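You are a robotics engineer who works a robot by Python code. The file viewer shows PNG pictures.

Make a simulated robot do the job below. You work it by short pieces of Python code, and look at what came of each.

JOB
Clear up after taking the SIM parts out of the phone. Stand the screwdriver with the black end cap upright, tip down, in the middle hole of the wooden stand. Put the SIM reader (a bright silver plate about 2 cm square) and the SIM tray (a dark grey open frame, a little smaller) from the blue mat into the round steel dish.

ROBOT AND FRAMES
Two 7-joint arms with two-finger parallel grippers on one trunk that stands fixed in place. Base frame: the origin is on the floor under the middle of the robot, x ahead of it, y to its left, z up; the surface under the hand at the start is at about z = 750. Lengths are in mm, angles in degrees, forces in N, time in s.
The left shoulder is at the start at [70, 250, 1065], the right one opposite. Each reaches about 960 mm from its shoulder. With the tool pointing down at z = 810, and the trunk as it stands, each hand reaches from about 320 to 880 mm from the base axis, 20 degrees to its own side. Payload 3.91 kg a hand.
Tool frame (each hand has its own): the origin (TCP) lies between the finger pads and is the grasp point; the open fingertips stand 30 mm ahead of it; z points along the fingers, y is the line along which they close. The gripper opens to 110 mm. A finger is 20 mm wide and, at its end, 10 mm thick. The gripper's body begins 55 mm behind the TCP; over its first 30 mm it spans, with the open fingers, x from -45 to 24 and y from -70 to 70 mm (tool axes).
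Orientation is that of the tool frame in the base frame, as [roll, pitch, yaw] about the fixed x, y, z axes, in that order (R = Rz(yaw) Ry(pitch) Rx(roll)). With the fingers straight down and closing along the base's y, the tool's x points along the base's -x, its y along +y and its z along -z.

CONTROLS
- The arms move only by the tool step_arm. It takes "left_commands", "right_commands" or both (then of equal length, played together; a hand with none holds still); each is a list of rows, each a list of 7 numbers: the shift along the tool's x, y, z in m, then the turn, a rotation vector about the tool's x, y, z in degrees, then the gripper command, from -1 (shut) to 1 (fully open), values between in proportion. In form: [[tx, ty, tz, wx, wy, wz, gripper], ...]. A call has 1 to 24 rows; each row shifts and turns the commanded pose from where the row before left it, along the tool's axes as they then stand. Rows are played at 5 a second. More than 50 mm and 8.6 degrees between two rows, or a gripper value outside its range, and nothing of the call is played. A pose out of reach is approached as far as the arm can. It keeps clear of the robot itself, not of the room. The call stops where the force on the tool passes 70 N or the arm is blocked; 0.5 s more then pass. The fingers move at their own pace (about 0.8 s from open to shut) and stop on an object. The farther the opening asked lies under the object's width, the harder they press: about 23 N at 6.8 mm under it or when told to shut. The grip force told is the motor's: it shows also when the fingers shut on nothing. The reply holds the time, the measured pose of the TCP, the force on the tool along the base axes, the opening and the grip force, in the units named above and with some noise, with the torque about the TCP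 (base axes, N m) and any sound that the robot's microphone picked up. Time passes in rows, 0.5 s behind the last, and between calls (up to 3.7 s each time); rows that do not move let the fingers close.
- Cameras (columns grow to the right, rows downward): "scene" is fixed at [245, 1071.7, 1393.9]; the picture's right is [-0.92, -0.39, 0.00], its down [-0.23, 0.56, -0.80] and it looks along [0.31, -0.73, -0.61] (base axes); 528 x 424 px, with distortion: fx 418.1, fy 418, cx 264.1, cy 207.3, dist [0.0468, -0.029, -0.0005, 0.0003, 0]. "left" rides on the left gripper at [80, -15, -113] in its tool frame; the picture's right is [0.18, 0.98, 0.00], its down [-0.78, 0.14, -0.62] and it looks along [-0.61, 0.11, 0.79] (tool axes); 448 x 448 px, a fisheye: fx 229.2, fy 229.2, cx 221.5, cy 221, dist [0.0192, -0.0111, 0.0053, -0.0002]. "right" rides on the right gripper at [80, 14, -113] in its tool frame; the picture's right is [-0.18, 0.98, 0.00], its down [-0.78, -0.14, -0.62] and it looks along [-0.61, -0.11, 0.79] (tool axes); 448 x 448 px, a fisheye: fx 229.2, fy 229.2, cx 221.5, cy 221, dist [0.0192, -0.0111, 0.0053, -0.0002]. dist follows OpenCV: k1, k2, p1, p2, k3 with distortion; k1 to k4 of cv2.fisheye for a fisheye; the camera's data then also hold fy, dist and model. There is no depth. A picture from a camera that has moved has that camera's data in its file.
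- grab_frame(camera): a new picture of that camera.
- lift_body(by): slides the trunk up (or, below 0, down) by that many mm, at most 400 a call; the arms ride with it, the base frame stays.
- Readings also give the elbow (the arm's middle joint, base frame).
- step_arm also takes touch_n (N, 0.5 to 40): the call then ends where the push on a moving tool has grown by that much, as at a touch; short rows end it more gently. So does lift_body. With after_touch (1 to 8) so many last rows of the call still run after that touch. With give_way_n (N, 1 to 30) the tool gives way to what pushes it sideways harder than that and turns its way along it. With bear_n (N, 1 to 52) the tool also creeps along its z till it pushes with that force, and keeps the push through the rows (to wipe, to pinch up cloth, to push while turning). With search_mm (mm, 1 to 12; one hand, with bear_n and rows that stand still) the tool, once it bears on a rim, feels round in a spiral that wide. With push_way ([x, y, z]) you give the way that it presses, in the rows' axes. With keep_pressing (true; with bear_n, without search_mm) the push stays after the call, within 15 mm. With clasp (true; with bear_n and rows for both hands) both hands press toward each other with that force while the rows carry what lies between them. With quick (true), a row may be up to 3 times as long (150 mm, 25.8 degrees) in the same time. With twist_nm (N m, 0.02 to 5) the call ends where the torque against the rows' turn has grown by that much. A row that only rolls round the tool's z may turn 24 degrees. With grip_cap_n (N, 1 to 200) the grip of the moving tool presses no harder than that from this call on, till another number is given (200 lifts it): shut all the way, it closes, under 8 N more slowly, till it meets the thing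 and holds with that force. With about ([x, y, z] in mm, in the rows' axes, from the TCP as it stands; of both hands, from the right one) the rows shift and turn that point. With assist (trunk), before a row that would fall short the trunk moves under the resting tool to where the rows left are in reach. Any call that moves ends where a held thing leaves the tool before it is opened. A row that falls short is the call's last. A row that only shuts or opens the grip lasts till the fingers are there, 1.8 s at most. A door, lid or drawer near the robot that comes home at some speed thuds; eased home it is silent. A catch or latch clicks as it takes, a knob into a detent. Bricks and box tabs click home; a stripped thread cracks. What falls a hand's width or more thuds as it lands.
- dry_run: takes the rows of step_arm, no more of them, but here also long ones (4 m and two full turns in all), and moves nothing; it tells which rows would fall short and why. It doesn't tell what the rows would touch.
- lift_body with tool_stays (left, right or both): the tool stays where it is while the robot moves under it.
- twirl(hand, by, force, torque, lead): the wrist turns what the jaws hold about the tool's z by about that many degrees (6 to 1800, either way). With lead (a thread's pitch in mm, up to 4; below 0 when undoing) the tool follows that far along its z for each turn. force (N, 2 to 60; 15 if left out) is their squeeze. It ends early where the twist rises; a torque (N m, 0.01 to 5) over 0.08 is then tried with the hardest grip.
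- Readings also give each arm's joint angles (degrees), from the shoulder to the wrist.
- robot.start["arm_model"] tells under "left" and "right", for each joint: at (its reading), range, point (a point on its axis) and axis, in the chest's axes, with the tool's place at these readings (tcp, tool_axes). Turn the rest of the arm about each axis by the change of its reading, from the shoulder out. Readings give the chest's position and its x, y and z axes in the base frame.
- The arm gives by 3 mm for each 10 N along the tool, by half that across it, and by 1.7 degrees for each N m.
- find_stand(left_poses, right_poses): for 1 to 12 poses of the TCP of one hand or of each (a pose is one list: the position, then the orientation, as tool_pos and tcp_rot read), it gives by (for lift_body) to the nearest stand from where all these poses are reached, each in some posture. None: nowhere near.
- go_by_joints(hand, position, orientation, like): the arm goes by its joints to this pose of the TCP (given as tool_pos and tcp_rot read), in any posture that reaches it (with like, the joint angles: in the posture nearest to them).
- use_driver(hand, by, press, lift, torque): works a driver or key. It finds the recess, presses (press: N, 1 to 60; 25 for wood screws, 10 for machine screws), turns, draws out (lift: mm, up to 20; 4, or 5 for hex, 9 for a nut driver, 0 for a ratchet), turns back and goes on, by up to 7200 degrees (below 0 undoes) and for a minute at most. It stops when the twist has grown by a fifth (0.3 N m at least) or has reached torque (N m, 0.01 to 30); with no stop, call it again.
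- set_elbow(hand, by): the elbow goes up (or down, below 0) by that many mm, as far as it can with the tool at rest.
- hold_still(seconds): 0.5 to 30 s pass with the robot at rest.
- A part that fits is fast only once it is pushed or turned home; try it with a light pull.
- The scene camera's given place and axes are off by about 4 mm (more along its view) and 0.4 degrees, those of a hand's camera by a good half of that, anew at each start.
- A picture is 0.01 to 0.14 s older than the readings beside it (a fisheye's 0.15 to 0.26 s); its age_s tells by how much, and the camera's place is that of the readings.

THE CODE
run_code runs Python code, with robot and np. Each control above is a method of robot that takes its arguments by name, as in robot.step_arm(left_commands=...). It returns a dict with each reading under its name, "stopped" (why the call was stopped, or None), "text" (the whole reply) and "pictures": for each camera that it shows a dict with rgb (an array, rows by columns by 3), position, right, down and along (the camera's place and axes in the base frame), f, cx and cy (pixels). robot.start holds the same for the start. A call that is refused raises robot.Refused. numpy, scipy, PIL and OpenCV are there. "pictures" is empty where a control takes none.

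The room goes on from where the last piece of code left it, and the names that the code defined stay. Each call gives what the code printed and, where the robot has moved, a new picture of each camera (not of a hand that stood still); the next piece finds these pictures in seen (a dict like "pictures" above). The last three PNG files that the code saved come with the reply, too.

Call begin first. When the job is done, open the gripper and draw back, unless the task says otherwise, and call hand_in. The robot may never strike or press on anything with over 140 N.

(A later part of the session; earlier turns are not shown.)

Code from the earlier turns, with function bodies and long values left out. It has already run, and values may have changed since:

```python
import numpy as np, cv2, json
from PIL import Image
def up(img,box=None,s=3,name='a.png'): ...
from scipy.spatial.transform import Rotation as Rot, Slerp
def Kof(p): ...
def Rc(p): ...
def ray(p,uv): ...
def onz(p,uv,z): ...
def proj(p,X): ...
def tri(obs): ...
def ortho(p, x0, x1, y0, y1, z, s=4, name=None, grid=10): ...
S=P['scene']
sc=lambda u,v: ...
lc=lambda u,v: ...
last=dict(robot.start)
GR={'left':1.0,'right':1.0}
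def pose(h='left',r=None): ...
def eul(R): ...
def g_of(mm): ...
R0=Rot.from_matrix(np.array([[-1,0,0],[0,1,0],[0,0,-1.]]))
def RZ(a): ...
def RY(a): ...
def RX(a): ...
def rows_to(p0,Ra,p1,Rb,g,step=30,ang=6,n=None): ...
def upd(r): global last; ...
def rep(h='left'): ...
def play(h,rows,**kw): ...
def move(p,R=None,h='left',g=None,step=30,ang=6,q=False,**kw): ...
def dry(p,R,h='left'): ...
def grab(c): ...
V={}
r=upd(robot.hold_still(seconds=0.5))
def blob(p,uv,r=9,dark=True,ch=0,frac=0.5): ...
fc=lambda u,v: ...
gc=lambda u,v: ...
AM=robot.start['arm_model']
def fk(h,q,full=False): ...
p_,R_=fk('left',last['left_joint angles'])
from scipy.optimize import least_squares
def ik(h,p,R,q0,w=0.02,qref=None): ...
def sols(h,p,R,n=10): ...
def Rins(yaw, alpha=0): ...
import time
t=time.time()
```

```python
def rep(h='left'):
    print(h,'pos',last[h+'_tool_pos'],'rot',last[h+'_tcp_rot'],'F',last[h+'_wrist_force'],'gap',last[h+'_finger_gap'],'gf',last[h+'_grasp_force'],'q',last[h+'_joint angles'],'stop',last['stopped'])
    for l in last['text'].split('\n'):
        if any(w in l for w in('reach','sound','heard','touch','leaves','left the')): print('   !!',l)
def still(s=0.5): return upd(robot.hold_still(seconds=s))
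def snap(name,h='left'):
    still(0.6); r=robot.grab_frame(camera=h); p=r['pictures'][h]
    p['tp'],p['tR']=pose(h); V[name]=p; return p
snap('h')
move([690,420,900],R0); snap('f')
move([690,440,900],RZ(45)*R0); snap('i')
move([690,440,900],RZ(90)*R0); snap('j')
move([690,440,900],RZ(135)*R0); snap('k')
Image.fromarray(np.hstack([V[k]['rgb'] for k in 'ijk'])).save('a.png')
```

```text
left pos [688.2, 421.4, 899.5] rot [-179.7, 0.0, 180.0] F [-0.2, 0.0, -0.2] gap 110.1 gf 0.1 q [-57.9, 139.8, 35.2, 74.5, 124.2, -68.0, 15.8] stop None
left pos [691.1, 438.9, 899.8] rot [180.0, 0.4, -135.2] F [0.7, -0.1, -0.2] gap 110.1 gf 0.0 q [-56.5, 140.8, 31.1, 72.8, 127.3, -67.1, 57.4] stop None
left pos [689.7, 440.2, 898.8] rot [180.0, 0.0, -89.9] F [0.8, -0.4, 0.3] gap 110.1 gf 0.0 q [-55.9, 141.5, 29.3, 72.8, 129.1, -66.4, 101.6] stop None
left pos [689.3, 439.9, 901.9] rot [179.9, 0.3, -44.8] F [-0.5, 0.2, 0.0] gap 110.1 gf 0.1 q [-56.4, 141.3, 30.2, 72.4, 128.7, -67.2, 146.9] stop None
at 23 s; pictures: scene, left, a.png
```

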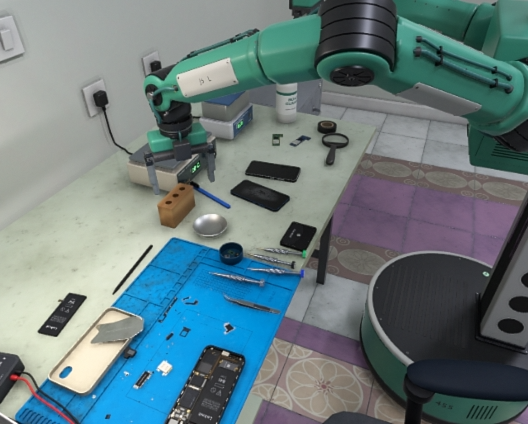

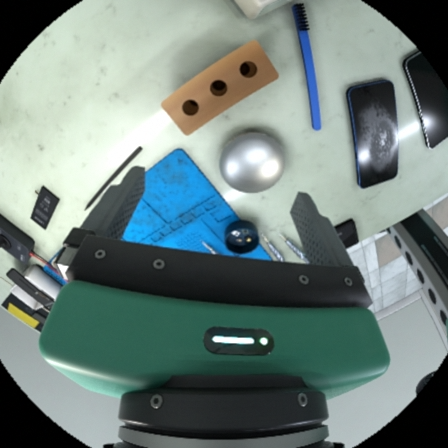

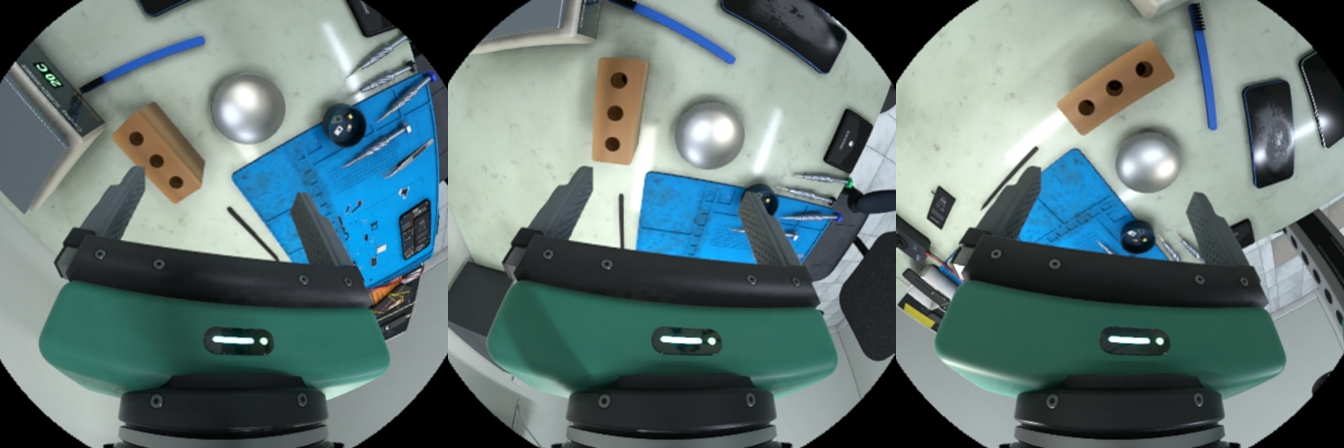

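```python
H0=[np.array([745,y,812.]) for y in (374.6,404,433.5)]
obsH={}
for i,X in enumerate(H0):
    ob=[]
    for k in 'hfijk':
        c,pts=blob(V[k],proj(V[k],X),11,frac=0.6)
        q=onz(V[k],pts,812.); 
        A=np.c_[2*q[:,:2],np.ones(len(q))]; s=np.linalg.lstsq(A,(q[:,:2]**2).sum(1),rcond=None)[0]
        c=proj(V[k],[s[0],s[1],812.]); ob.append((V[k],c)); obsH[(i,k)]=c
        print(k,s[:2],'r',np.sqrt(s[2]+s[0]**2+s[1]**2).round(2),end=' | ')
    print(); print(tri(ob))
Image.fromarray(np.hstack([ortho(V[k],700,790,340,470,812,3,None,20) for k in 'hfk'])).save('a.png')
up(V['k']['rgb'],(150,30,290,140),7,'b.png')
for k in 'hfijk':
    p=V[k]; print(k,p['tR'].inv().apply(p['position']-p['tp']), p['tR'].inv().apply(p['along']))
```

```text
h [744.14 374.69] r 7.27 | f [744.42 374.61] r 7.24 | i [745.9  375.25] r 7.26 | j [744.18 375.67] r 7.3 | k [743.83 375.17] r 7.01 | 
(array([743.86, 375.15, 813.8 ]), [array([0.2, 0.6]), array([0.2, 0.6]), array([ 0.8, -0.8]), array([ 0. , -0.4]), array([ 0.2, -0. ])])
h [744.04 404.04] r 7.22 | f [744.42 404.12] r 7.27 | i [745.88 404.75] r 7.27 | j [744.15 405.05] r 7.25 | k [743.84 404.53] r 7.04 | 
(array([743.87, 404.31, 813.72]), [array([0.3, 0.7]), array([0.1, 0.5]), array([ 0.7, -0.8]), array([-0. , -0.4]), array([0.2, 0. ])])
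h [744.03 433.35] r 7.28 | f [744.52 433.6 ] r 7.27 | i [745.84 434.22] r 7.2 | j [744.16 434.56] r 7.15 | k [743.71 433.98] r 7.3 | 
(array([743.79, 433.45, 813.92]), [array([0.4, 0.7]), array([-0. ,  0.5]), array([ 0.7, -0.7]), array([ 0. , -0.4]), array([ 0.2, -0. ])])
h [  80.9   -15.09 -113.48] [-0.61  0.11  0.79]
f [  79.8   -14.89 -112.68] [-0.61  0.11  0.79]
i [  79.74  -16.18 -113.73] [-0.61  0.11  0.79]
j [  80.6  -14.3 -113.1] [-0.61  0.11  0.79]
k [  81.46  -14.23 -112.45] [-0.61  0.11  0.79]
at 23 s; pictures: a.png, b.png
```

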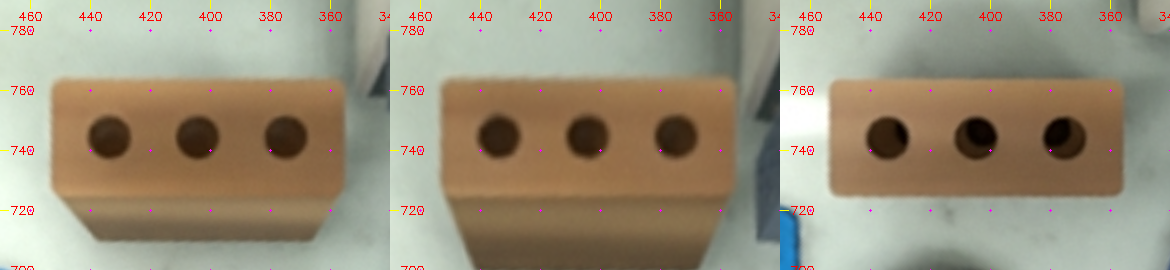

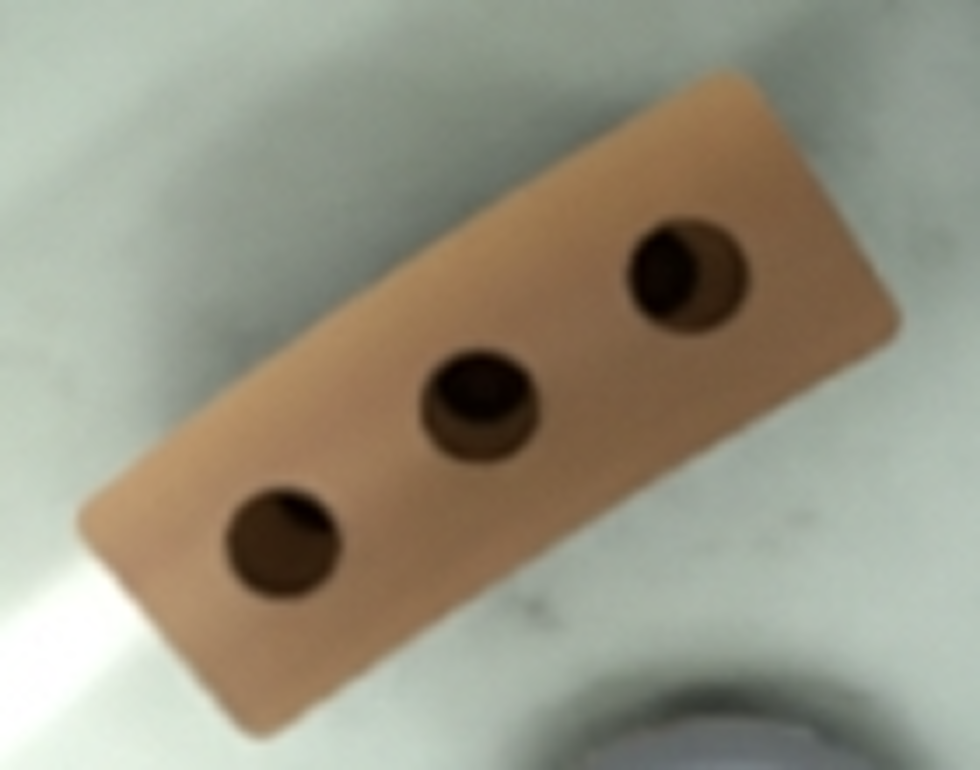

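```python
move([690,440,940],RZ(90)*R0,q=True)
move([500,470,950],R0)
for ref in ([62,84,-75,115,82,-80,32],[75,75,-90,115,82,-80,32]):
    q,e,m=ik('left',np.array([500,470,950.]),R0,np.array(ref,float),qref=np.array(ref,float)); print(q,e,m,fk('left',q,True)[3])
print(last['left_elbow'])
```

```text
left pos [501.4, 468.8, 948.5] rot [179.6, -0.1, -179.7] F [0.0, 0.3, 0.1] gap 110.1 gf 0.0 q [-34.9, 108.6, 35.9, 108.3, 103.9, -85.0, 28.8] stop None
[  78.89   76.64  -65.4   107.49   91.68 -103.88   30.51] 0.0053176259068424105 11.120924869912798 [ 180.41  635.07 1050.68]
[  90.64   77.49  -79.1   107.49   93.61 -100.92   30.37] 0.004072528693303088 14.083553597673657 [ 176.56  636.34 1068.7 ]
[162.0, 623.6, 1169.2]
at 28 s; pictures: scene, left
```

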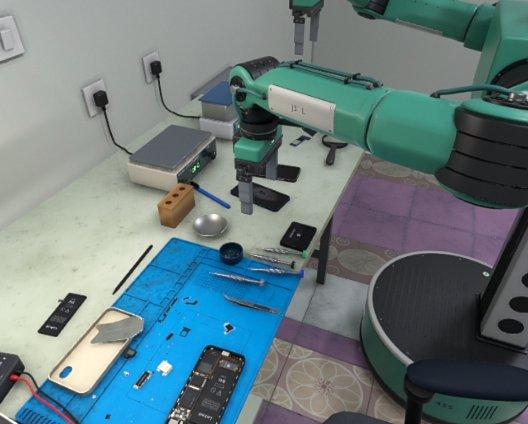

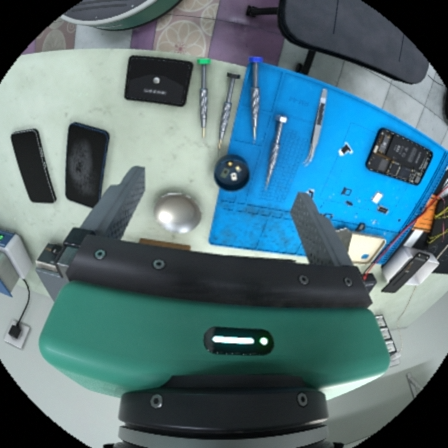

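```python
qa=np.array(last['left_joint angles']); qb=np.array([90.6,77.5,-79.1,107.5,93.6,-100.9,30.4])
for t in np.linspace(0,1,7):
    q=qa+(qb-qa)*t; print(fk('left',q)[0],fk('left',q,True)[3])
try:
    r=upd(robot.go_by_joints(hand='left',position=[500,470,950],orientation=[180,0,180],like=list(map(float,qb)))); rep(); print(last['left_elbow'])
except robot.Refused as e: print('refused',e)
```

```text
[497.15 467.77 949.89] [ 163.47  625.49 1168.24]
[467.16 522.35 957.21] [ 113.18  637.87 1154.65]
[445.72 548.17 946.79] [  83.82  646.12 1122.24]
[441.91 546.82 929.94] [  80.71  649.93 1084.8 ]
[455.08 525.68 920.01] [ 101.76  649.33 1056.75]
[477.51 495.97 925.78] [ 138.12  644.63 1049.5 ]
[499.92 470.04 949.69] [ 176.49  636.36 1068.62]
left pos [500.2, 468.9, 949.3] rot [179.9, 0.0, -179.9] F [0.2, -0.4, -0.7] gap 110.1 gf 0.0 q [78.9, 77.4, -67.4, 108.6, 91.3, -101.7, 30.8] stop None
[176.2, 634.8, 1064.4]
at 34 s; pictures: scene
```

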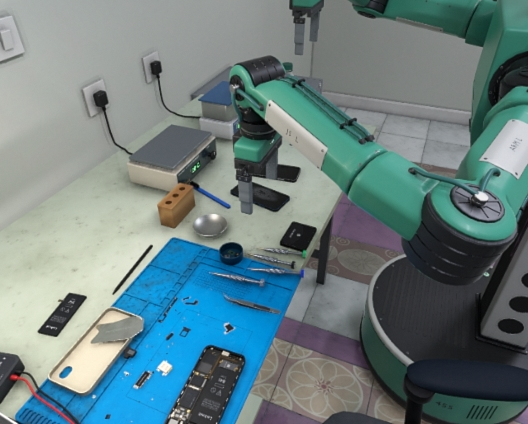

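```python
move([555,405,830],R0,g=-1); snap('closed')
move([555,405,795],R0); still()
r=move([555,405,772],R0,step=1.5,touch_n=2.0)
print(r['text'])
still(); rep(); snap('touch')
up(V['touch']['rgb'],(170,130,290,270),6,'a.png')
```

```text
left pos [554.5, 404.7, 830.3] rot [179.8, -0.1, -180.0] F [-0.3, 0.2, 0.4] gap 0.2 gf 17.5 q [71.2, 66.3, -73.1, 104.2, 82.4, -91.3, 36.6] stop None
left pos [555.7, 405.6, 795.5] rot [179.9, 0.0, -180.0] F [-0.3, 1.0, 0.3] gap 0.2 gf 17.3 q [68.0, 65.6, -74.1, 103.0, 80.1, -87.7, 36.2] stop None
STOPPED stopped in row 12 (left hand): the force on the tool changed by as much as was asked; the commanded pose now lies on the row's line, as far along as the tool got
left pos [555.6, 405.0, 780.0] rot [-179.9, 0.0, 179.9] F [0.6, -1.3, 0.4] gap 0.2 gf 17.1 q [66.6, 65.3, -74.4, 102.4, 79.3, -86.2, 36.0] stop stopped in row 12 (left hand): the force on the tool changed by as much as was asked; the commanded pose now lies on the row's line, as far along as the tool got
clock: 39.8
left_tool_pos: [555.6, 405.0, 780.0]
left_tcp_rot: [-179.9, 0.0, 179.9]
left_wrist_force: [0.6, -1.3, 0.4]
left_ft_torque: [-0.04, -0.04, 0.0]
left_finger_gap: 0.2
left_grasp_force: 17.1
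left_joint angles: [66.6, 65.3, -74.4, 102.4, 79.3, -86.2, 36.0]
left_elbow: [240.7, 605.6, 1000.3]
right_tool_pos: [564.7, 2.5, 1086.6]
right_tcp_rot: [-179.9, -0.1, -180.0]
right_wrist_force: [-0.6, 0.9, 0.4]
right_ft_torque: [0.0, -0.02, 0.0]
right_finger_gap: 110.1
right_grasp_force: 0.1
right_joint angles: [96.0, 12.3, -66.0, 86.3, 94.6, -115.5, 76.2]
right_elbow: [462.7, -317.8, 1117.5]
left joints allow a turn about the tool's z of: [200.0, -130.0]
trunk travel left (down, up): [-503.0, 437.0]
chest position: [4.8, 1.0, 1067.7]
chest axes: [[1.0, 0.0, -0.0039], [0.0, 1.0, -0.0014], [0.0039, 0.0014, 1.0]]
stopped in row 12 (left hand): the force on the tool changed by as much as was asked; the commanded pose now lies on the row's line, as far along as the tool got
left pos [555.6, 405.0, 780.0] rot [-179.9, 0.0, 179.9] F [0.6, -1.1, 0.4] gap 0.2 gf 17.4 q [66.6, 65.3, -74.4, 102.4, 79.3, -86.2, 36.0] stop None
at 41 s; pictures: scene, left, a.png
```

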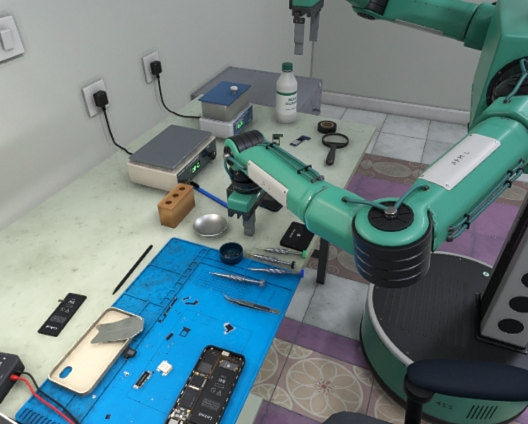

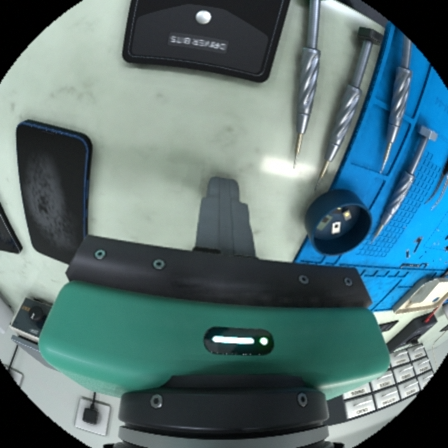

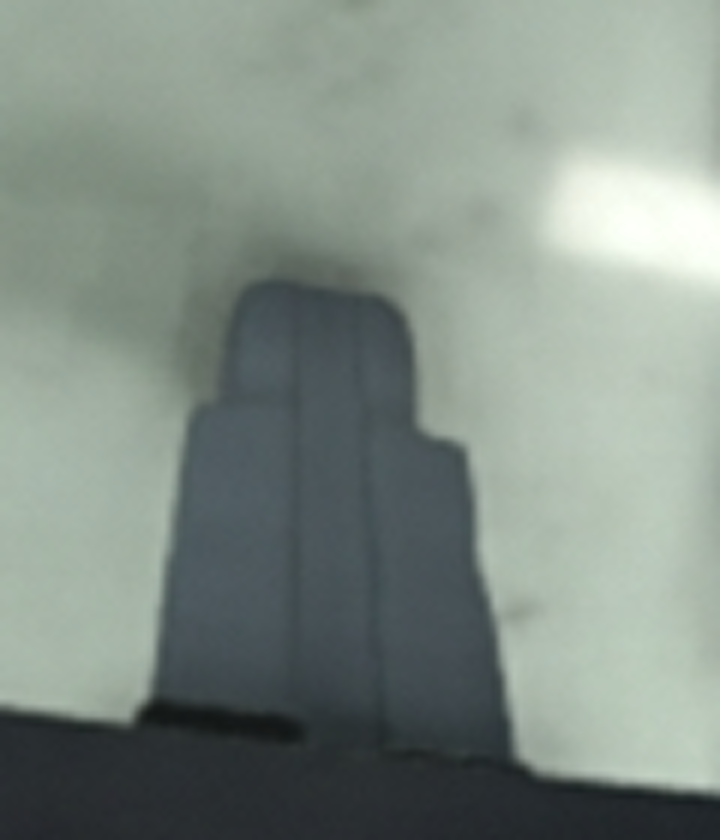

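```python
p=V['touch']
for v in ([10,0,30],[10,10,30],[10,-10,30],[10,0,0],[10,0,-40]):
    u=proj(p,p['tp']+p['tR'].apply(v)); print(v,u,(u+.5-[170,130])*6-.5)
move([555.6,405,778.8],R0,step=0.5,touch_n=4); still(); rep(); print(last['left_mean force'])
move([555,405,850],R0,q=True)
move([535,730,850],R0,q=True)
move([535,730,797],R0); snap('m0'); print(last['left_mean force'])
r=move([535,730,778],R0,step=1.0,touch_n=3.0)
still(); rep(); print(last['left_mean force']); snap('m1')
```

```text
[10, 0, 30] [223.41 176.12] [322.94 279.23]
[10, 10, 30] [237.39 178.45] [406.84 293.2 ]
[10, -10, 30] [209.24 173.87] [237.97 265.74]
[10, 0, 0] [223.85 199.08] [325.6  416.99]
[10, 0, -40] [224.72 246.98] [330.82 704.38]
left pos [556.7, 406.9, 780.5] rot [-179.9, -0.1, 179.9] F [-0.2, 0.1, -0.4] gap 0.2 gf 17.8 q [66.6, 65.3, -74.4, 102.3, 79.3, -86.2, 35.9] stop None
left pos [556.7, 406.9, 780.5] rot [-179.9, 0.0, 179.9] F [0.3, -0.2, 1.1] gap 0.2 gf 17.0 q [66.6, 65.4, -74.4, 102.3, 79.3, -86.2, 35.9] stop None
[-0.06, -0.67, 0.43]
left pos [535.6, 730.8, 795.4] rot [179.8, -0.1, -179.7] F [0.4, 0.2, 0.2] gap 0.2 gf 17.4 q [62.8, 76.0, -65.6, 65.3, 84.9, -85.3, -11.5] stop None
[-0.11, 0.19, 0.11]
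STOPPED stopped in row 17 (left hand): the force on the tool changed by as much as was asked; the commanded pose now lies on the row's line, as far along as the tool got
left pos [535.4, 728.8, 784.0] rot [179.8, 0.3, 179.8] F [-0.7, -2.3, 1.7] gap 0.2 gf 17.6 q [61.3, 75.9, -65.7, 65.5, 85.2, -83.3, -11.8] stop stopped in row 17 (left hand): the force on the tool changed by as much as was asked; the commanded pose now lies on the row's line, as far along as the tool got
left pos [535.4, 728.8, 783.9] rot [179.8, 0.3, 179.8] F [-0.2, -1.2, 1.0] gap 0.2 gf 18.0 q [61.3, 75.9, -65.7, 65.5, 85.2, -83.3, -11.8] stop None
[0.08, -1.31, 1.2]
at 52 s; pictures: scene, left
```

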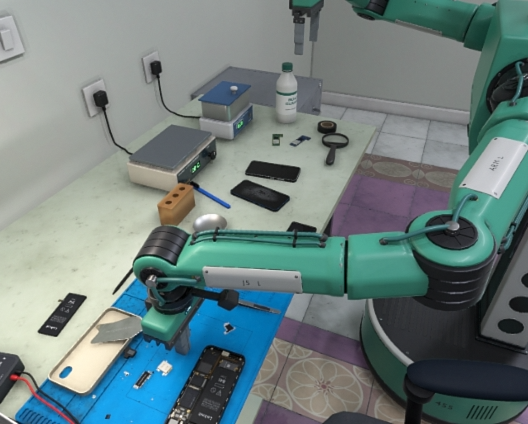

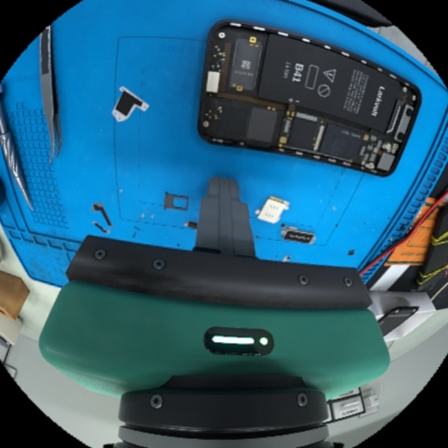

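```python
move([535,730,840],R0,q=True)
move([500,520,840],R0,q=True); snap('s0')
move([500,430,830],R0,g=g_of(16),q=True); snap('s1')
move([450,470.3,830],R0,q=True); snap('s2')
move([450,470.3,806],R0,step=10); snap('s3')
Image.fromarray(np.hstack([ortho(V[k],400,550,440,520,757,4,None,20) for k in ('s0','s1','s2','s3')])).save('a.png')
up(V['s3']['rgb'],(160,90,300,260),6,'b.png')
```

```text
left pos [451.1, 469.8, 806.0] rot [-180.0, -0.1, 179.7] F [0.1, 0.1, -0.9] gap 16.2 gf 0.1 q [50.9, 83.4, -59.3, 116.0, 82.6, -84.6, 31.5] stop None
at 61 s; pictures: scene, left, a.png, b.png
```

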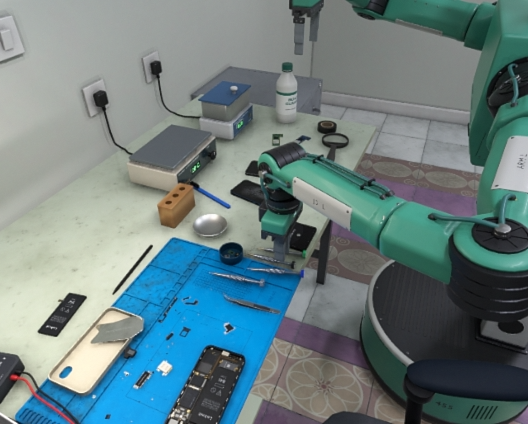

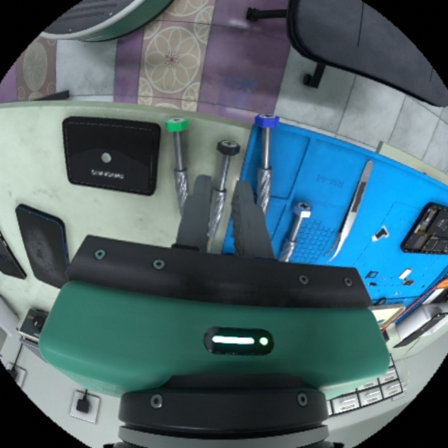

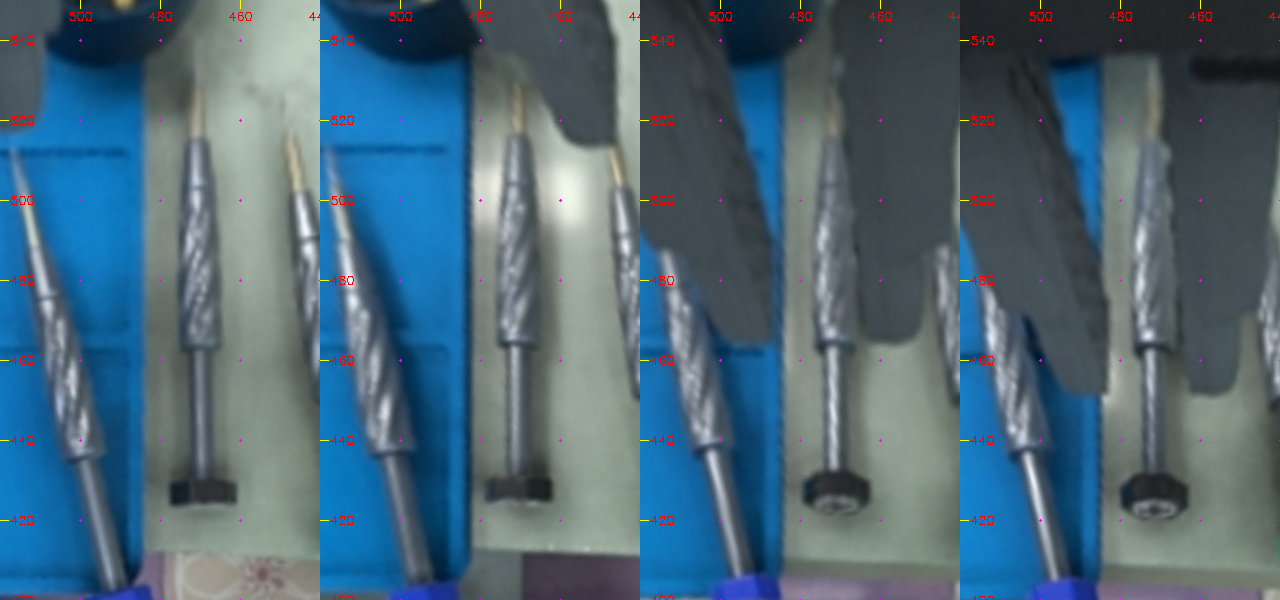

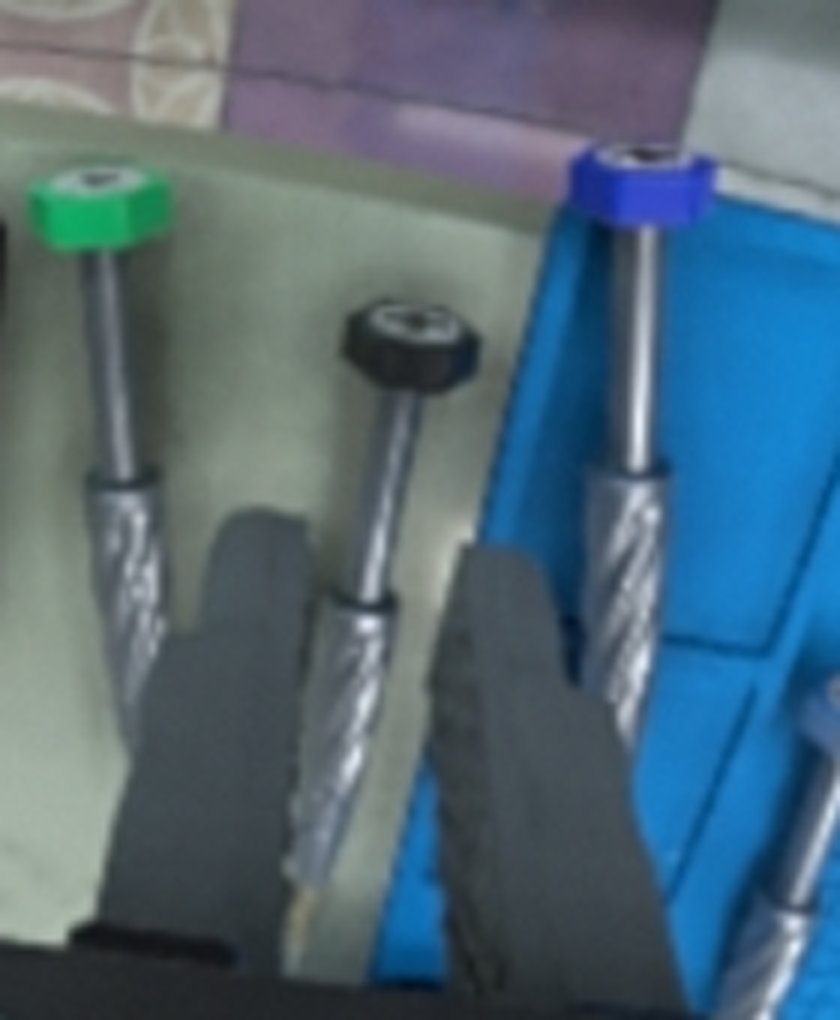

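```python
def rel(d,h='left',g=None,step=5,q=False,n=None,**kw):
    p0,Ra=pose(h)
    if g is not None: GR[h]=g
    r=play(h,rows_to(p0,Ra,p0+np.array(d,float),Ra,GR[h],step,n=n),**kw)
    if not q: rep(h)
    return r
def tcam(p,h='left'):
    # camera in the tool frame (nominal mount)
    c=dict(p); s=1 if h=='left' else -1
    c['position']=np.array([80,-15. if h=='left' else 14.,-113])
    for k in('right','down','along'): c[k]=p['tR'].inv().apply(p[k])
    return c
def mark(p,pts,box,s,name):
    x0,y0,x1,y1=box
    im=cv2.resize(p['rgb'][y0:y1,x0:x1],None,fx=s,fy=s,interpolation=cv2.INTER_CUBIC)
    for X in pts:
        u=(proj(p,X)+.5-[x0,y0])*s-.5; cv2.drawMarker(im,(int(round(u[0])),int(round(u[1]))),(255,0,0),0,9,1)
    if name: Image.fromarray(im).save(name)
    return im
move([446.5,470.7,793],R0,step=5); snap('s4'); rep()
c=tcam(V['s4'])
mark(c,[[10,8,30],[10,-8,30],[-10,8,30],[10,18,30],[10,-18,30]]+[[x,0,37] for x in (-30,-20,-10,0,10,20)],(160,120,300,260),7,'a.png')
```

```text
left pos [447.0, 470.9, 792.2] rot [179.8, 0.1, -179.8] F [0.8, 0.8, -0.8] gap 16.2 gf 0.0 q [49.4, 84.0, -60.1, 116.5, 81.3, -82.1, 32.2] stop None
left pos [447.0, 471.0, 792.2] rot [179.8, 0.1, -179.8] F [-0.1, 0.3, 0.1] gap 16.2 gf 0.1 q [49.4, 84.0, -60.1, 116.5, 81.3, -82.1, 32.2] stop None
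at 63 s; pictures: scene, left, a.png
```

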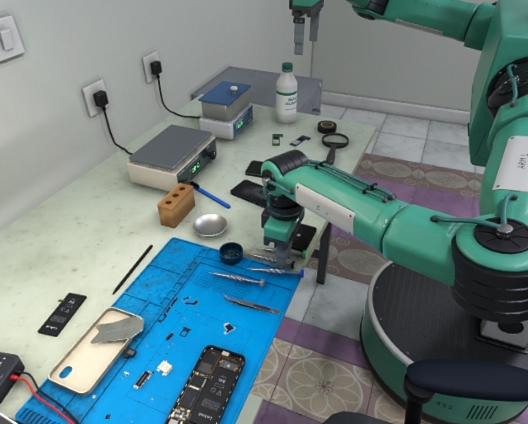

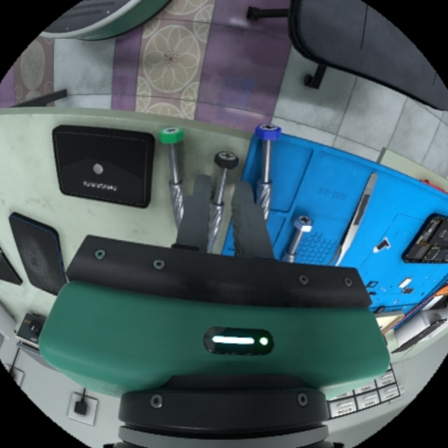

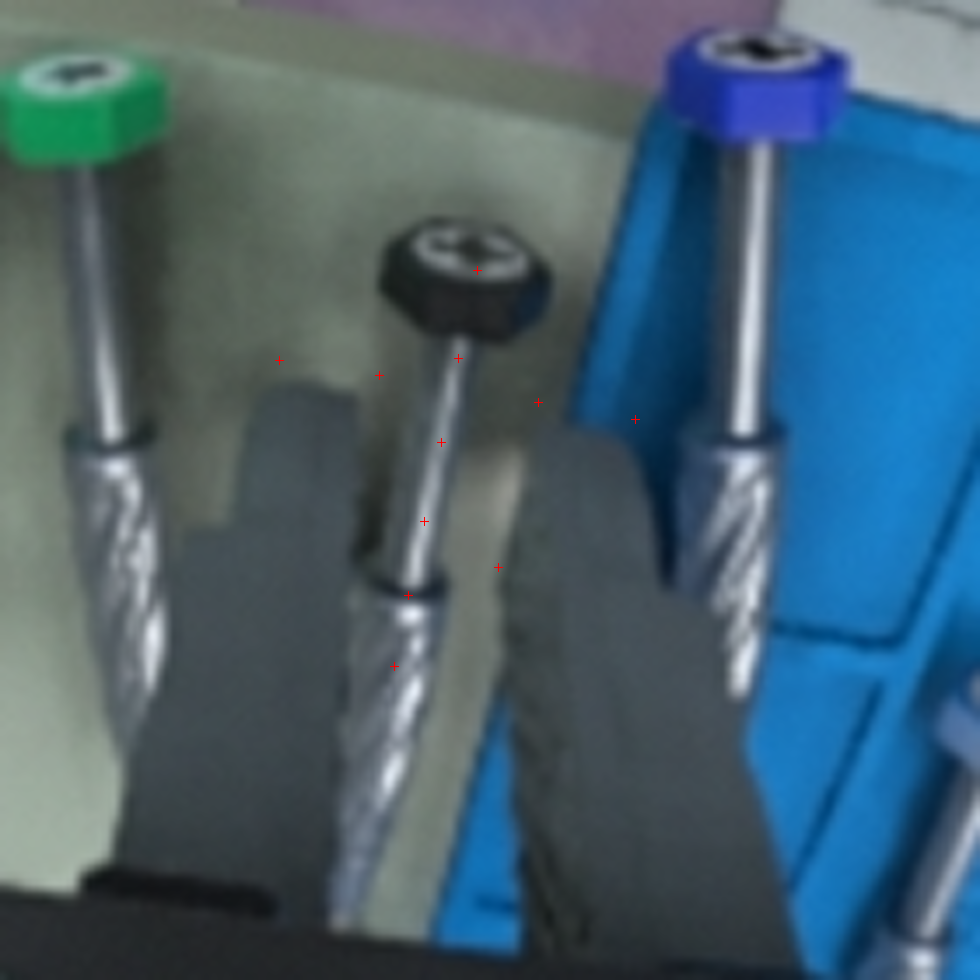

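```python
r=rel([0,0,-7.3],step=1.0,touch_n=2.5); still(); rep()
if not r['stopped']:
    rel([0,0,0],g=g_of(6.5),n=4)
    snap('s5')
    mark(tcam(V['s5']),[[x,0,29] for x in (-30,-20,-10,0,10,20)],(160,120,300,260),7,'a.png')
```

```text
STOPPED stopped in row 8 (left hand): the force on the tool changed by as much as was asked; the commanded pose now lies on the row's line, as far along as the tool got
left pos [447.6, 470.7, 785.9] rot [179.8, 0.1, -179.8] F [-0.1, -1.0, 0.7] gap 16.1 gf 0.1 q [48.8, 83.8, -60.4, 116.1, 80.8, -81.3, 32.2] stop stopped in row 8 (left hand): the force on the tool changed by as much as was asked; the commanded pose now lies on the row's line, as far along as the tool got
left pos [447.6, 470.6, 785.9] rot [179.8, 0.1, -179.8] F [0.8, 1.2, 1.8] gap 16.0 gf 0.4 q [48.8, 83.7, -60.4, 116.2, 80.7, -81.4, 32.3] stop None
at 66 s; pictures: scene, left
```

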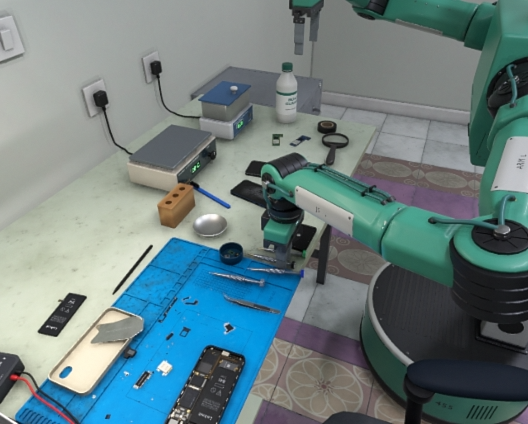

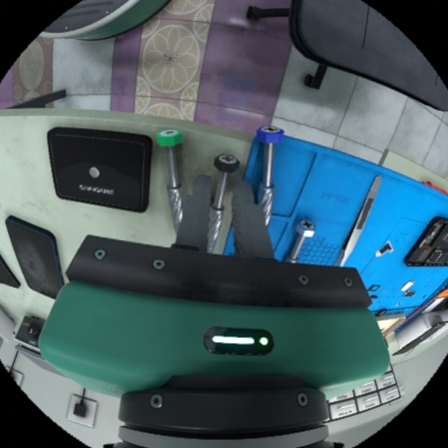

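```python
rel([0,0,0.4],g=g_of(11),n=3,q=True)
rel([0,-5,0],step=1.0,touch_n=4); snap('s5'); rep(); print(last['left_mean force'])
mark(tcam(V['s5']),[[x,0,27.5] for x in (-30,-20,-10,0,10,20)],(160,120,300,260),7,'a.png')
```

```text
left pos [448.8, 467.0, 784.7] rot [179.8, 0.0, -179.7] F [-0.3, -0.4, 0.0] gap 11.3 gf 0.0 q [48.8, 83.3, -60.4, 116.4, 80.6, -81.8, 32.9] stop None
left pos [448.8, 467.0, 784.7] rot [179.8, 0.0, -179.8] F [0.2, -0.2, -0.5] gap 11.3 gf 0.0 q [48.8, 83.3, -60.3, 116.4, 80.6, -81.7, 32.8] stop None
[0.29, -0.06, -0.07]
at 69 s; pictures: scene, left, a.png
```

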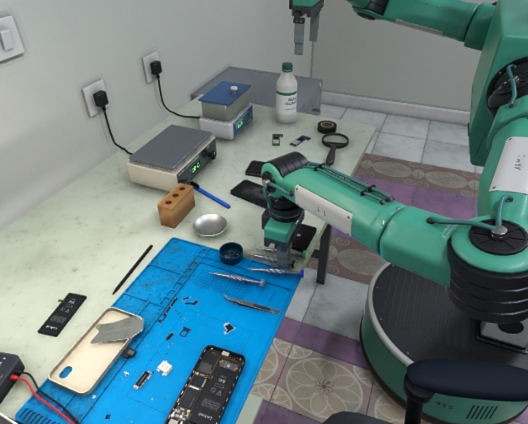

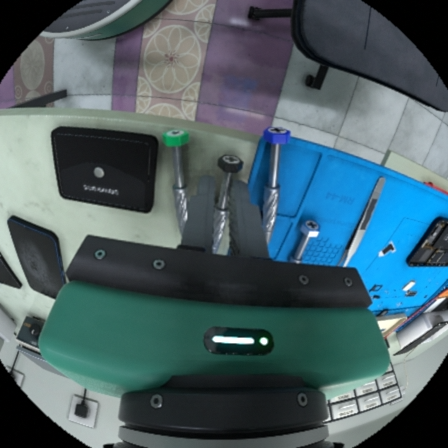

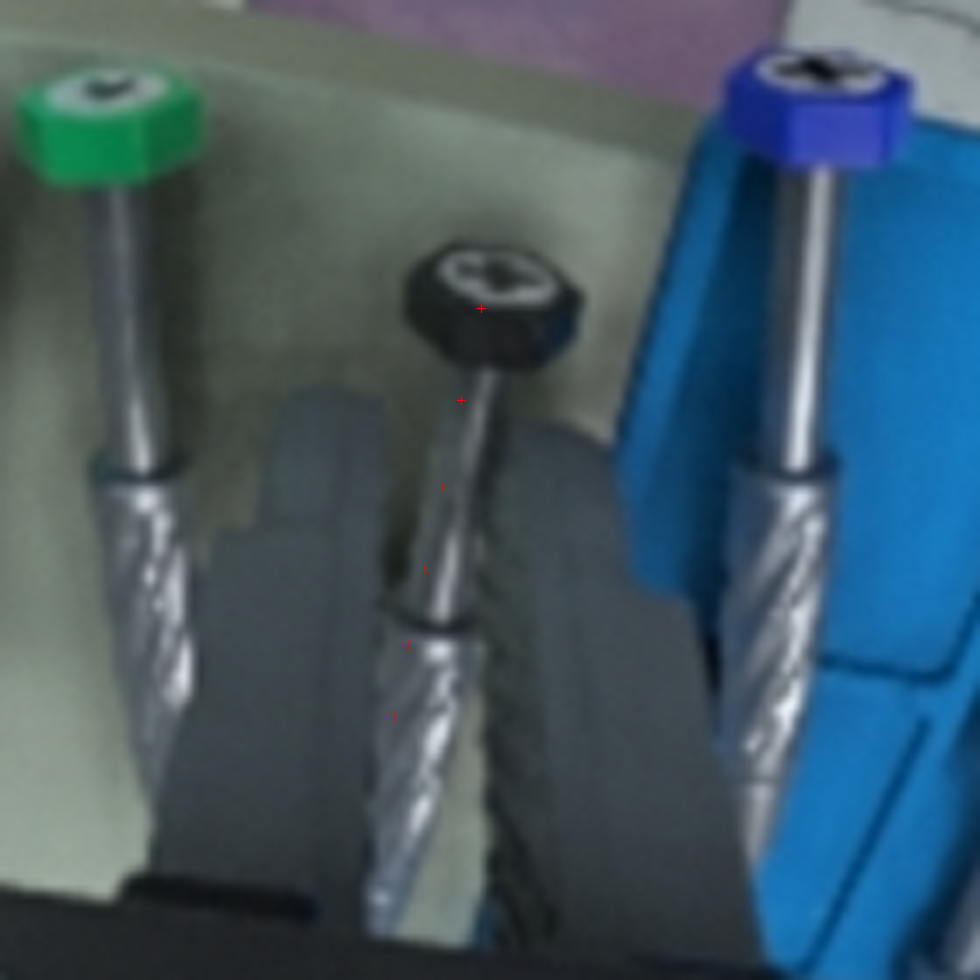

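```python
r=rel([0,0,-6],step=0.7,touch_n=2.5); still(); rep(); print(last['left_mean force'])
z=pose()[0][2]
if z<782.5:
    rel([0,0,1.0],n=1,q=True)
    rel([0,0,0],g=-1,n=6); snap('s6'); rep(); print(last['left_mean force'])
    mark(tcam(V['s6']),[[x,0,25] for x in (-30,-20,-10,0,10,20)],(160,120,300,260),7,'a.png')
```

```text
left pos [448.6, 465.8, 779.8] rot [179.8, 0.0, -179.7] F [-0.5, -0.2, 0.6] gap 11.3 gf 0.3 q [48.4, 83.1, -60.6, 116.4, 80.1, -81.2, 33.0] stop None
left pos [448.6, 465.9, 779.9] rot [179.8, 0.0, -179.7] F [-0.4, 0.5, 0.5] gap 11.3 gf 0.1 q [48.4, 83.1, -60.6, 116.4, 80.1, -81.2, 33.0] stop None
[0.03, 0.12, -0.02]
left pos [446.8, 466.2, 780.0] rot [179.9, 0.0, -179.8] F [0.5, -1.0, -0.1] gap 4.8 gf 23.1 q [48.4, 83.1, -60.6, 116.3, 80.3, -81.2, 33.0] stop None
left pos [446.8, 466.2, 780.0] rot [179.9, 0.0, -179.8] F [0.1, -0.2, 0.9] gap 4.8 gf 22.4 q [48.4, 83.1, -60.6, 116.3, 80.3, -81.2, 33.0] stop None
[0.07, -0.1, 0.58]
at 74 s; pictures: scene, left, a.png
```

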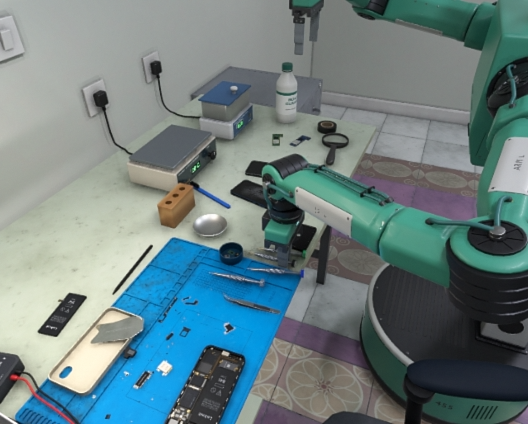

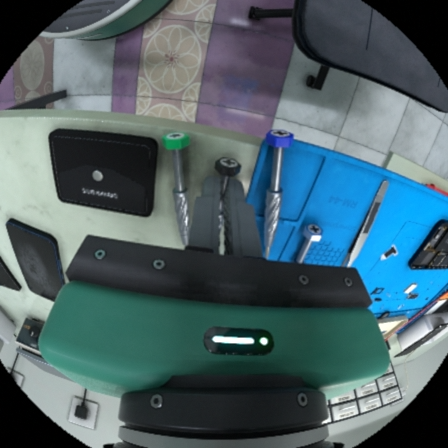

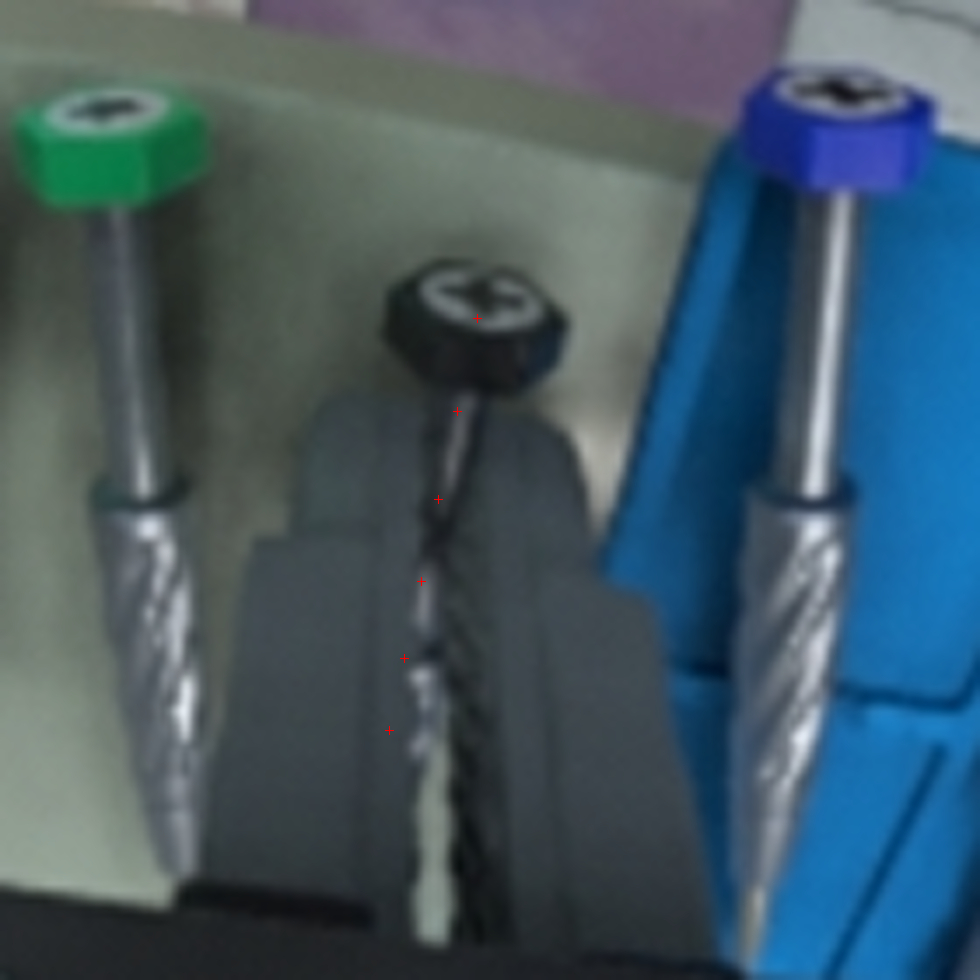

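```python
rel([0,0,25],step=4); snap('s7')
move([470,466,930],R0,step=20); snap('s8'); rep(); print(last['left_mean force'])
sp=grab('scene'); u=proj(sp,[490,466,905]).astype(int); print(u)
up(sp['rgb'],(u[0]-60,u[1]-50,u[0]+60,u[1]+40),7,'a.png')
mark(tcam(V['s8']),[[x,0,25] for x in (-30,-20,-10,0,10,20)],(160,120,300,260),7,'b.png')
Ri=Rins(-35); pi_=np.array([640,470,960.])
for ref in ([80,67,-108,86,68,29,-163],[69,68,-93,86,59,25,-158],[80,67,-108,86,-112,-29,17]):
    q,e,m=ik('left',pi_,Ri,np.array(ref,float),qref=np.array(ref,float)); print(q,e,m,fk('left',q,True)[3])
```

```text
left pos [446.7, 467.2, 805.6] rot [180.0, 0.1, -179.6] F [-0.7, 0.1, -0.2] gap 4.8 gf 22.5 q [50.1, 83.8, -58.7, 117.1, 82.4, -84.2, 32.8] stop None
left pos [468.1, 465.9, 928.5] rot [-180.0, 0.0, 179.9] F [-0.6, 0.2, -0.9] gap 4.8 gf 23.1 q [61.2, 79.9, -49.2, 114.3, 90.4, -103.0, 32.4] stop None
left pos [468.2, 466.4, 928.2] rot [-180.0, 0.0, 179.8] F [0.6, -0.1, -0.1] gap 4.8 gf 23.2 q [61.1, 79.9, -49.3, 114.2, 90.4, -103.0, 32.3] stop None
[-0.23, 0.07, -0.5]
[267 203]
[  95.61   83.14 -112.29   97.     35.35   26.65 -129.9 ] 0.028632856305155083 34.7062214963496 [ 135.76  644.84 1066.94]
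[  81.56   83.57  -96.73   97.     30.81   25.66 -126.47] 0.026655332989259907 45.53048533954386 [ 132.71  645.16 1056.23]
[  95.58   83.15 -112.27   97.02 -144.62  -26.65   50.06] 0.028604410951153354 19.37789889870993 [ 135.71  644.85 1066.9 ]
at 79 s; pictures: scene, left, a.png, b.png
```

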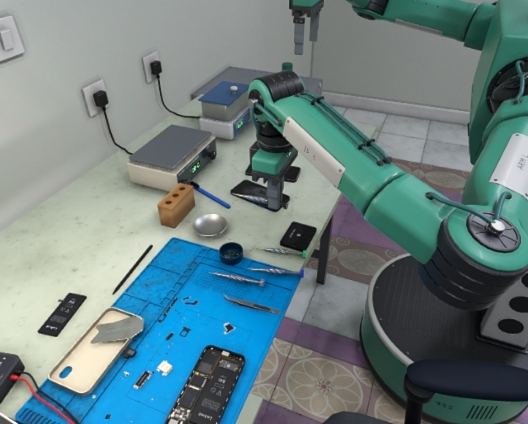

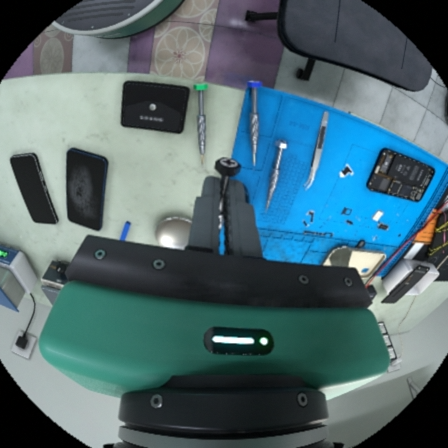

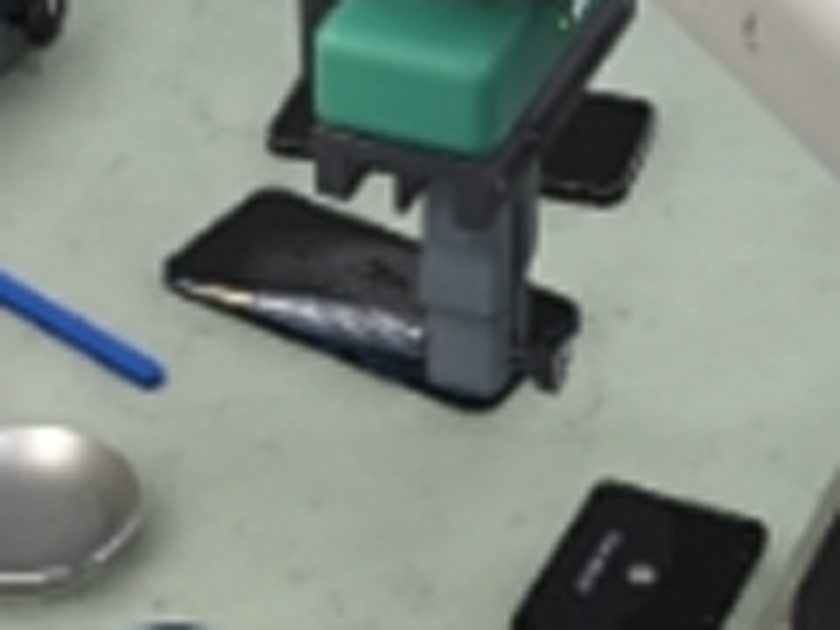

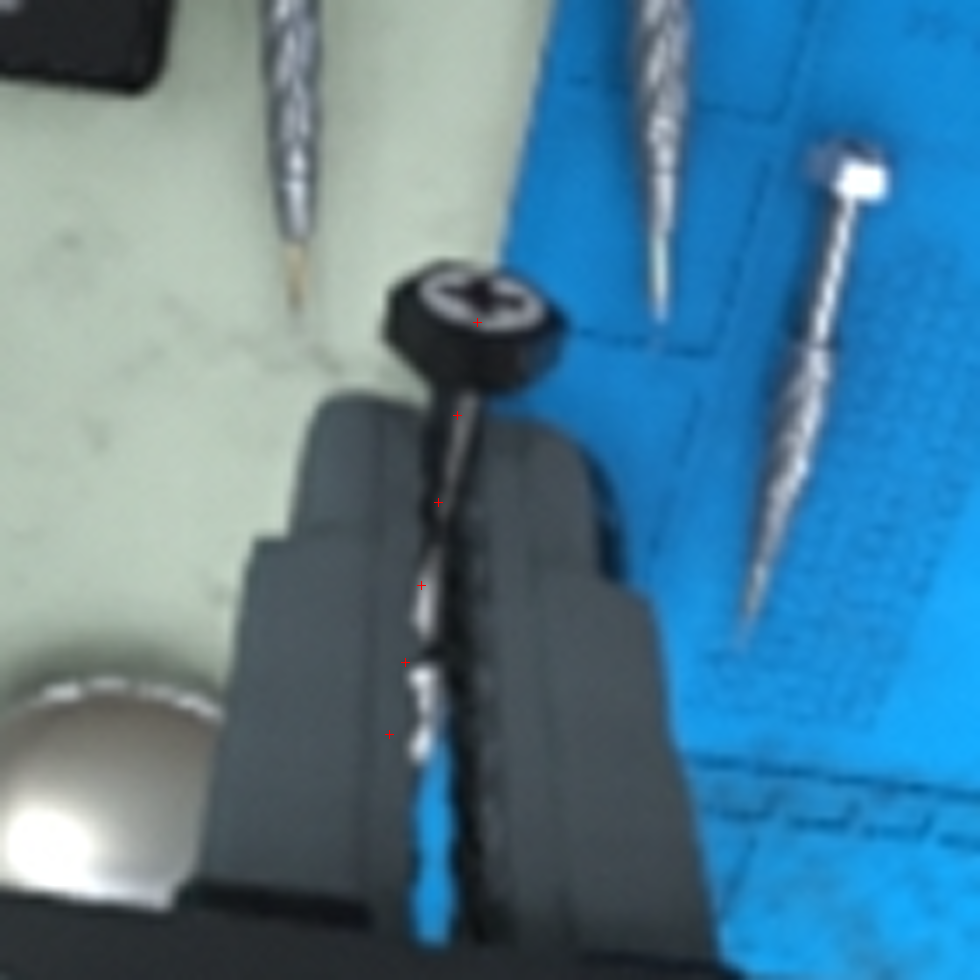

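```python
qa=np.array(last['left_joint angles']); qb=np.array([81.56,83.57,-96.73,97.,30.81,25.66,-126.47])
for t in np.linspace(0,1,9):
    q=qa+(qb-qa)*t; p_,R_=fk('left',q); print(p_,'tip',p_+R_.apply([-93,0,28]),'cam',p_+R_.apply([100,-15,-113]),'z',R_.apply([0,0,1]))
# down to the hole from there
q=qb
for P_ in ([722,420,950],[722,420,900],[722,420,850]):
    q,e,m=ik('left',np.array(P_,float),Ri,q,qref=q); print(P_,q,e,m,fk('left',q,True)[3],fk('left',q,True)[5])
print(eul(Ri))
```

```text
[464.78 463.85 932.07] tip [557.83 463.42 904.23] cam [ 364.52  449.26 1044.89] z [ 0.  0. -1.]
[520.49 471.57 919.07] tip [613.29 443.34 914.13] cam [ 395.97  488.94 1003.85] z [ 0.25 -0.02 -0.97]
[571.66 483.6  916.49] tip [650.16 427.59 928.02] cam [439.92 533.12 972.95] z [ 0.47 -0.02 -0.88]
[614.59 495.65 922.75] tip [668.4  415.89 935.96] cam [491.53 575.32 961.54] z [ 0.67 -0.02 -0.74]
[646.55 503.71 934.77] tip [672.88 410.26 932.24] cam [541.71 606.52 972.61] z [ 0.82 -0.05 -0.57]
[665.78 505.   948.48] tip [670.53 413.13 917.33] cam [ 579.87  618.5  1000.75] z [ 0.91 -0.13 -0.39]
[671.27 498.66 959.51] tip [667.21 424.54 896.88] cam [ 597.16  608.21 1033.68] z [ 0.94 -0.24 -0.22]
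[662.64 485.95 964.1 ] tip [665.33 440.48 878.32] cam [ 588.92  580.45 1057.  ] z [ 0.91 -0.4  -0.09]
[639.98 470.04 959.94] tip [662.92 453.98 866.94] cam [ 556.    547.13 1059.94] z [ 0.82 -0.57  0.  ]
[722, 420, 950] [  79.46   70.54  -93.65   87.96   34.54   21.79 -129.73] 0.003428588955350656 42.27417109961752 [ 218.46  620.41 1038.92] [566.38 529.02 950.03]
[722, 420, 900] [  72.02   68.62  -90.88   85.16   39.24   25.03 -137.31] 0.0055975541058573075 34.69321800405967 [ 225.46  615.1  1016.91] [566.38 529.01 900.03]
[722, 420, 850] [  65.95   66.04  -89.41   81.34   42.35   28.83 -142.85] 0.00348035959473166 29.149261149691796 [234.26 607.31 994.5 ] [566.38 529.01 850.03]
solution.py:74: UserWarning: Gimbal lock detected. Setting third angle to zero since it is not possible to uniquely determine all angles.
[145. -90.   0.]
at 79 s; pictures: none, as the robot has not moved
```

```python
import warnings; warnings.filterwarnings('ignore')
Ri=Rins(-35,3); print(Ri.as_matrix(),eul(Ri))
try:
    r=upd(robot.go_by_joints(hand='left',position=[640,470,975],orientation=list(map(float,eul(Ri))),like=list(map(float,qb)))); rep(); print(last['left_elbow'])
except robot.Refused as e: print('refused',e)
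snap('s9')
mark(tcam(V['s9']),[[x,0,25] for x in (-30,-20,-10,0,10,20)],(160,120,300,260),7,'b.png')
```

```text
[[ 0.04 -0.57  0.82]
 [-0.03 -0.82 -0.57]
 [ 1.    0.   -0.05]] [-180.  -87.  -35.]
refused it found no way there; nothing moved
at 79 s; pictures: scene, b.png
```

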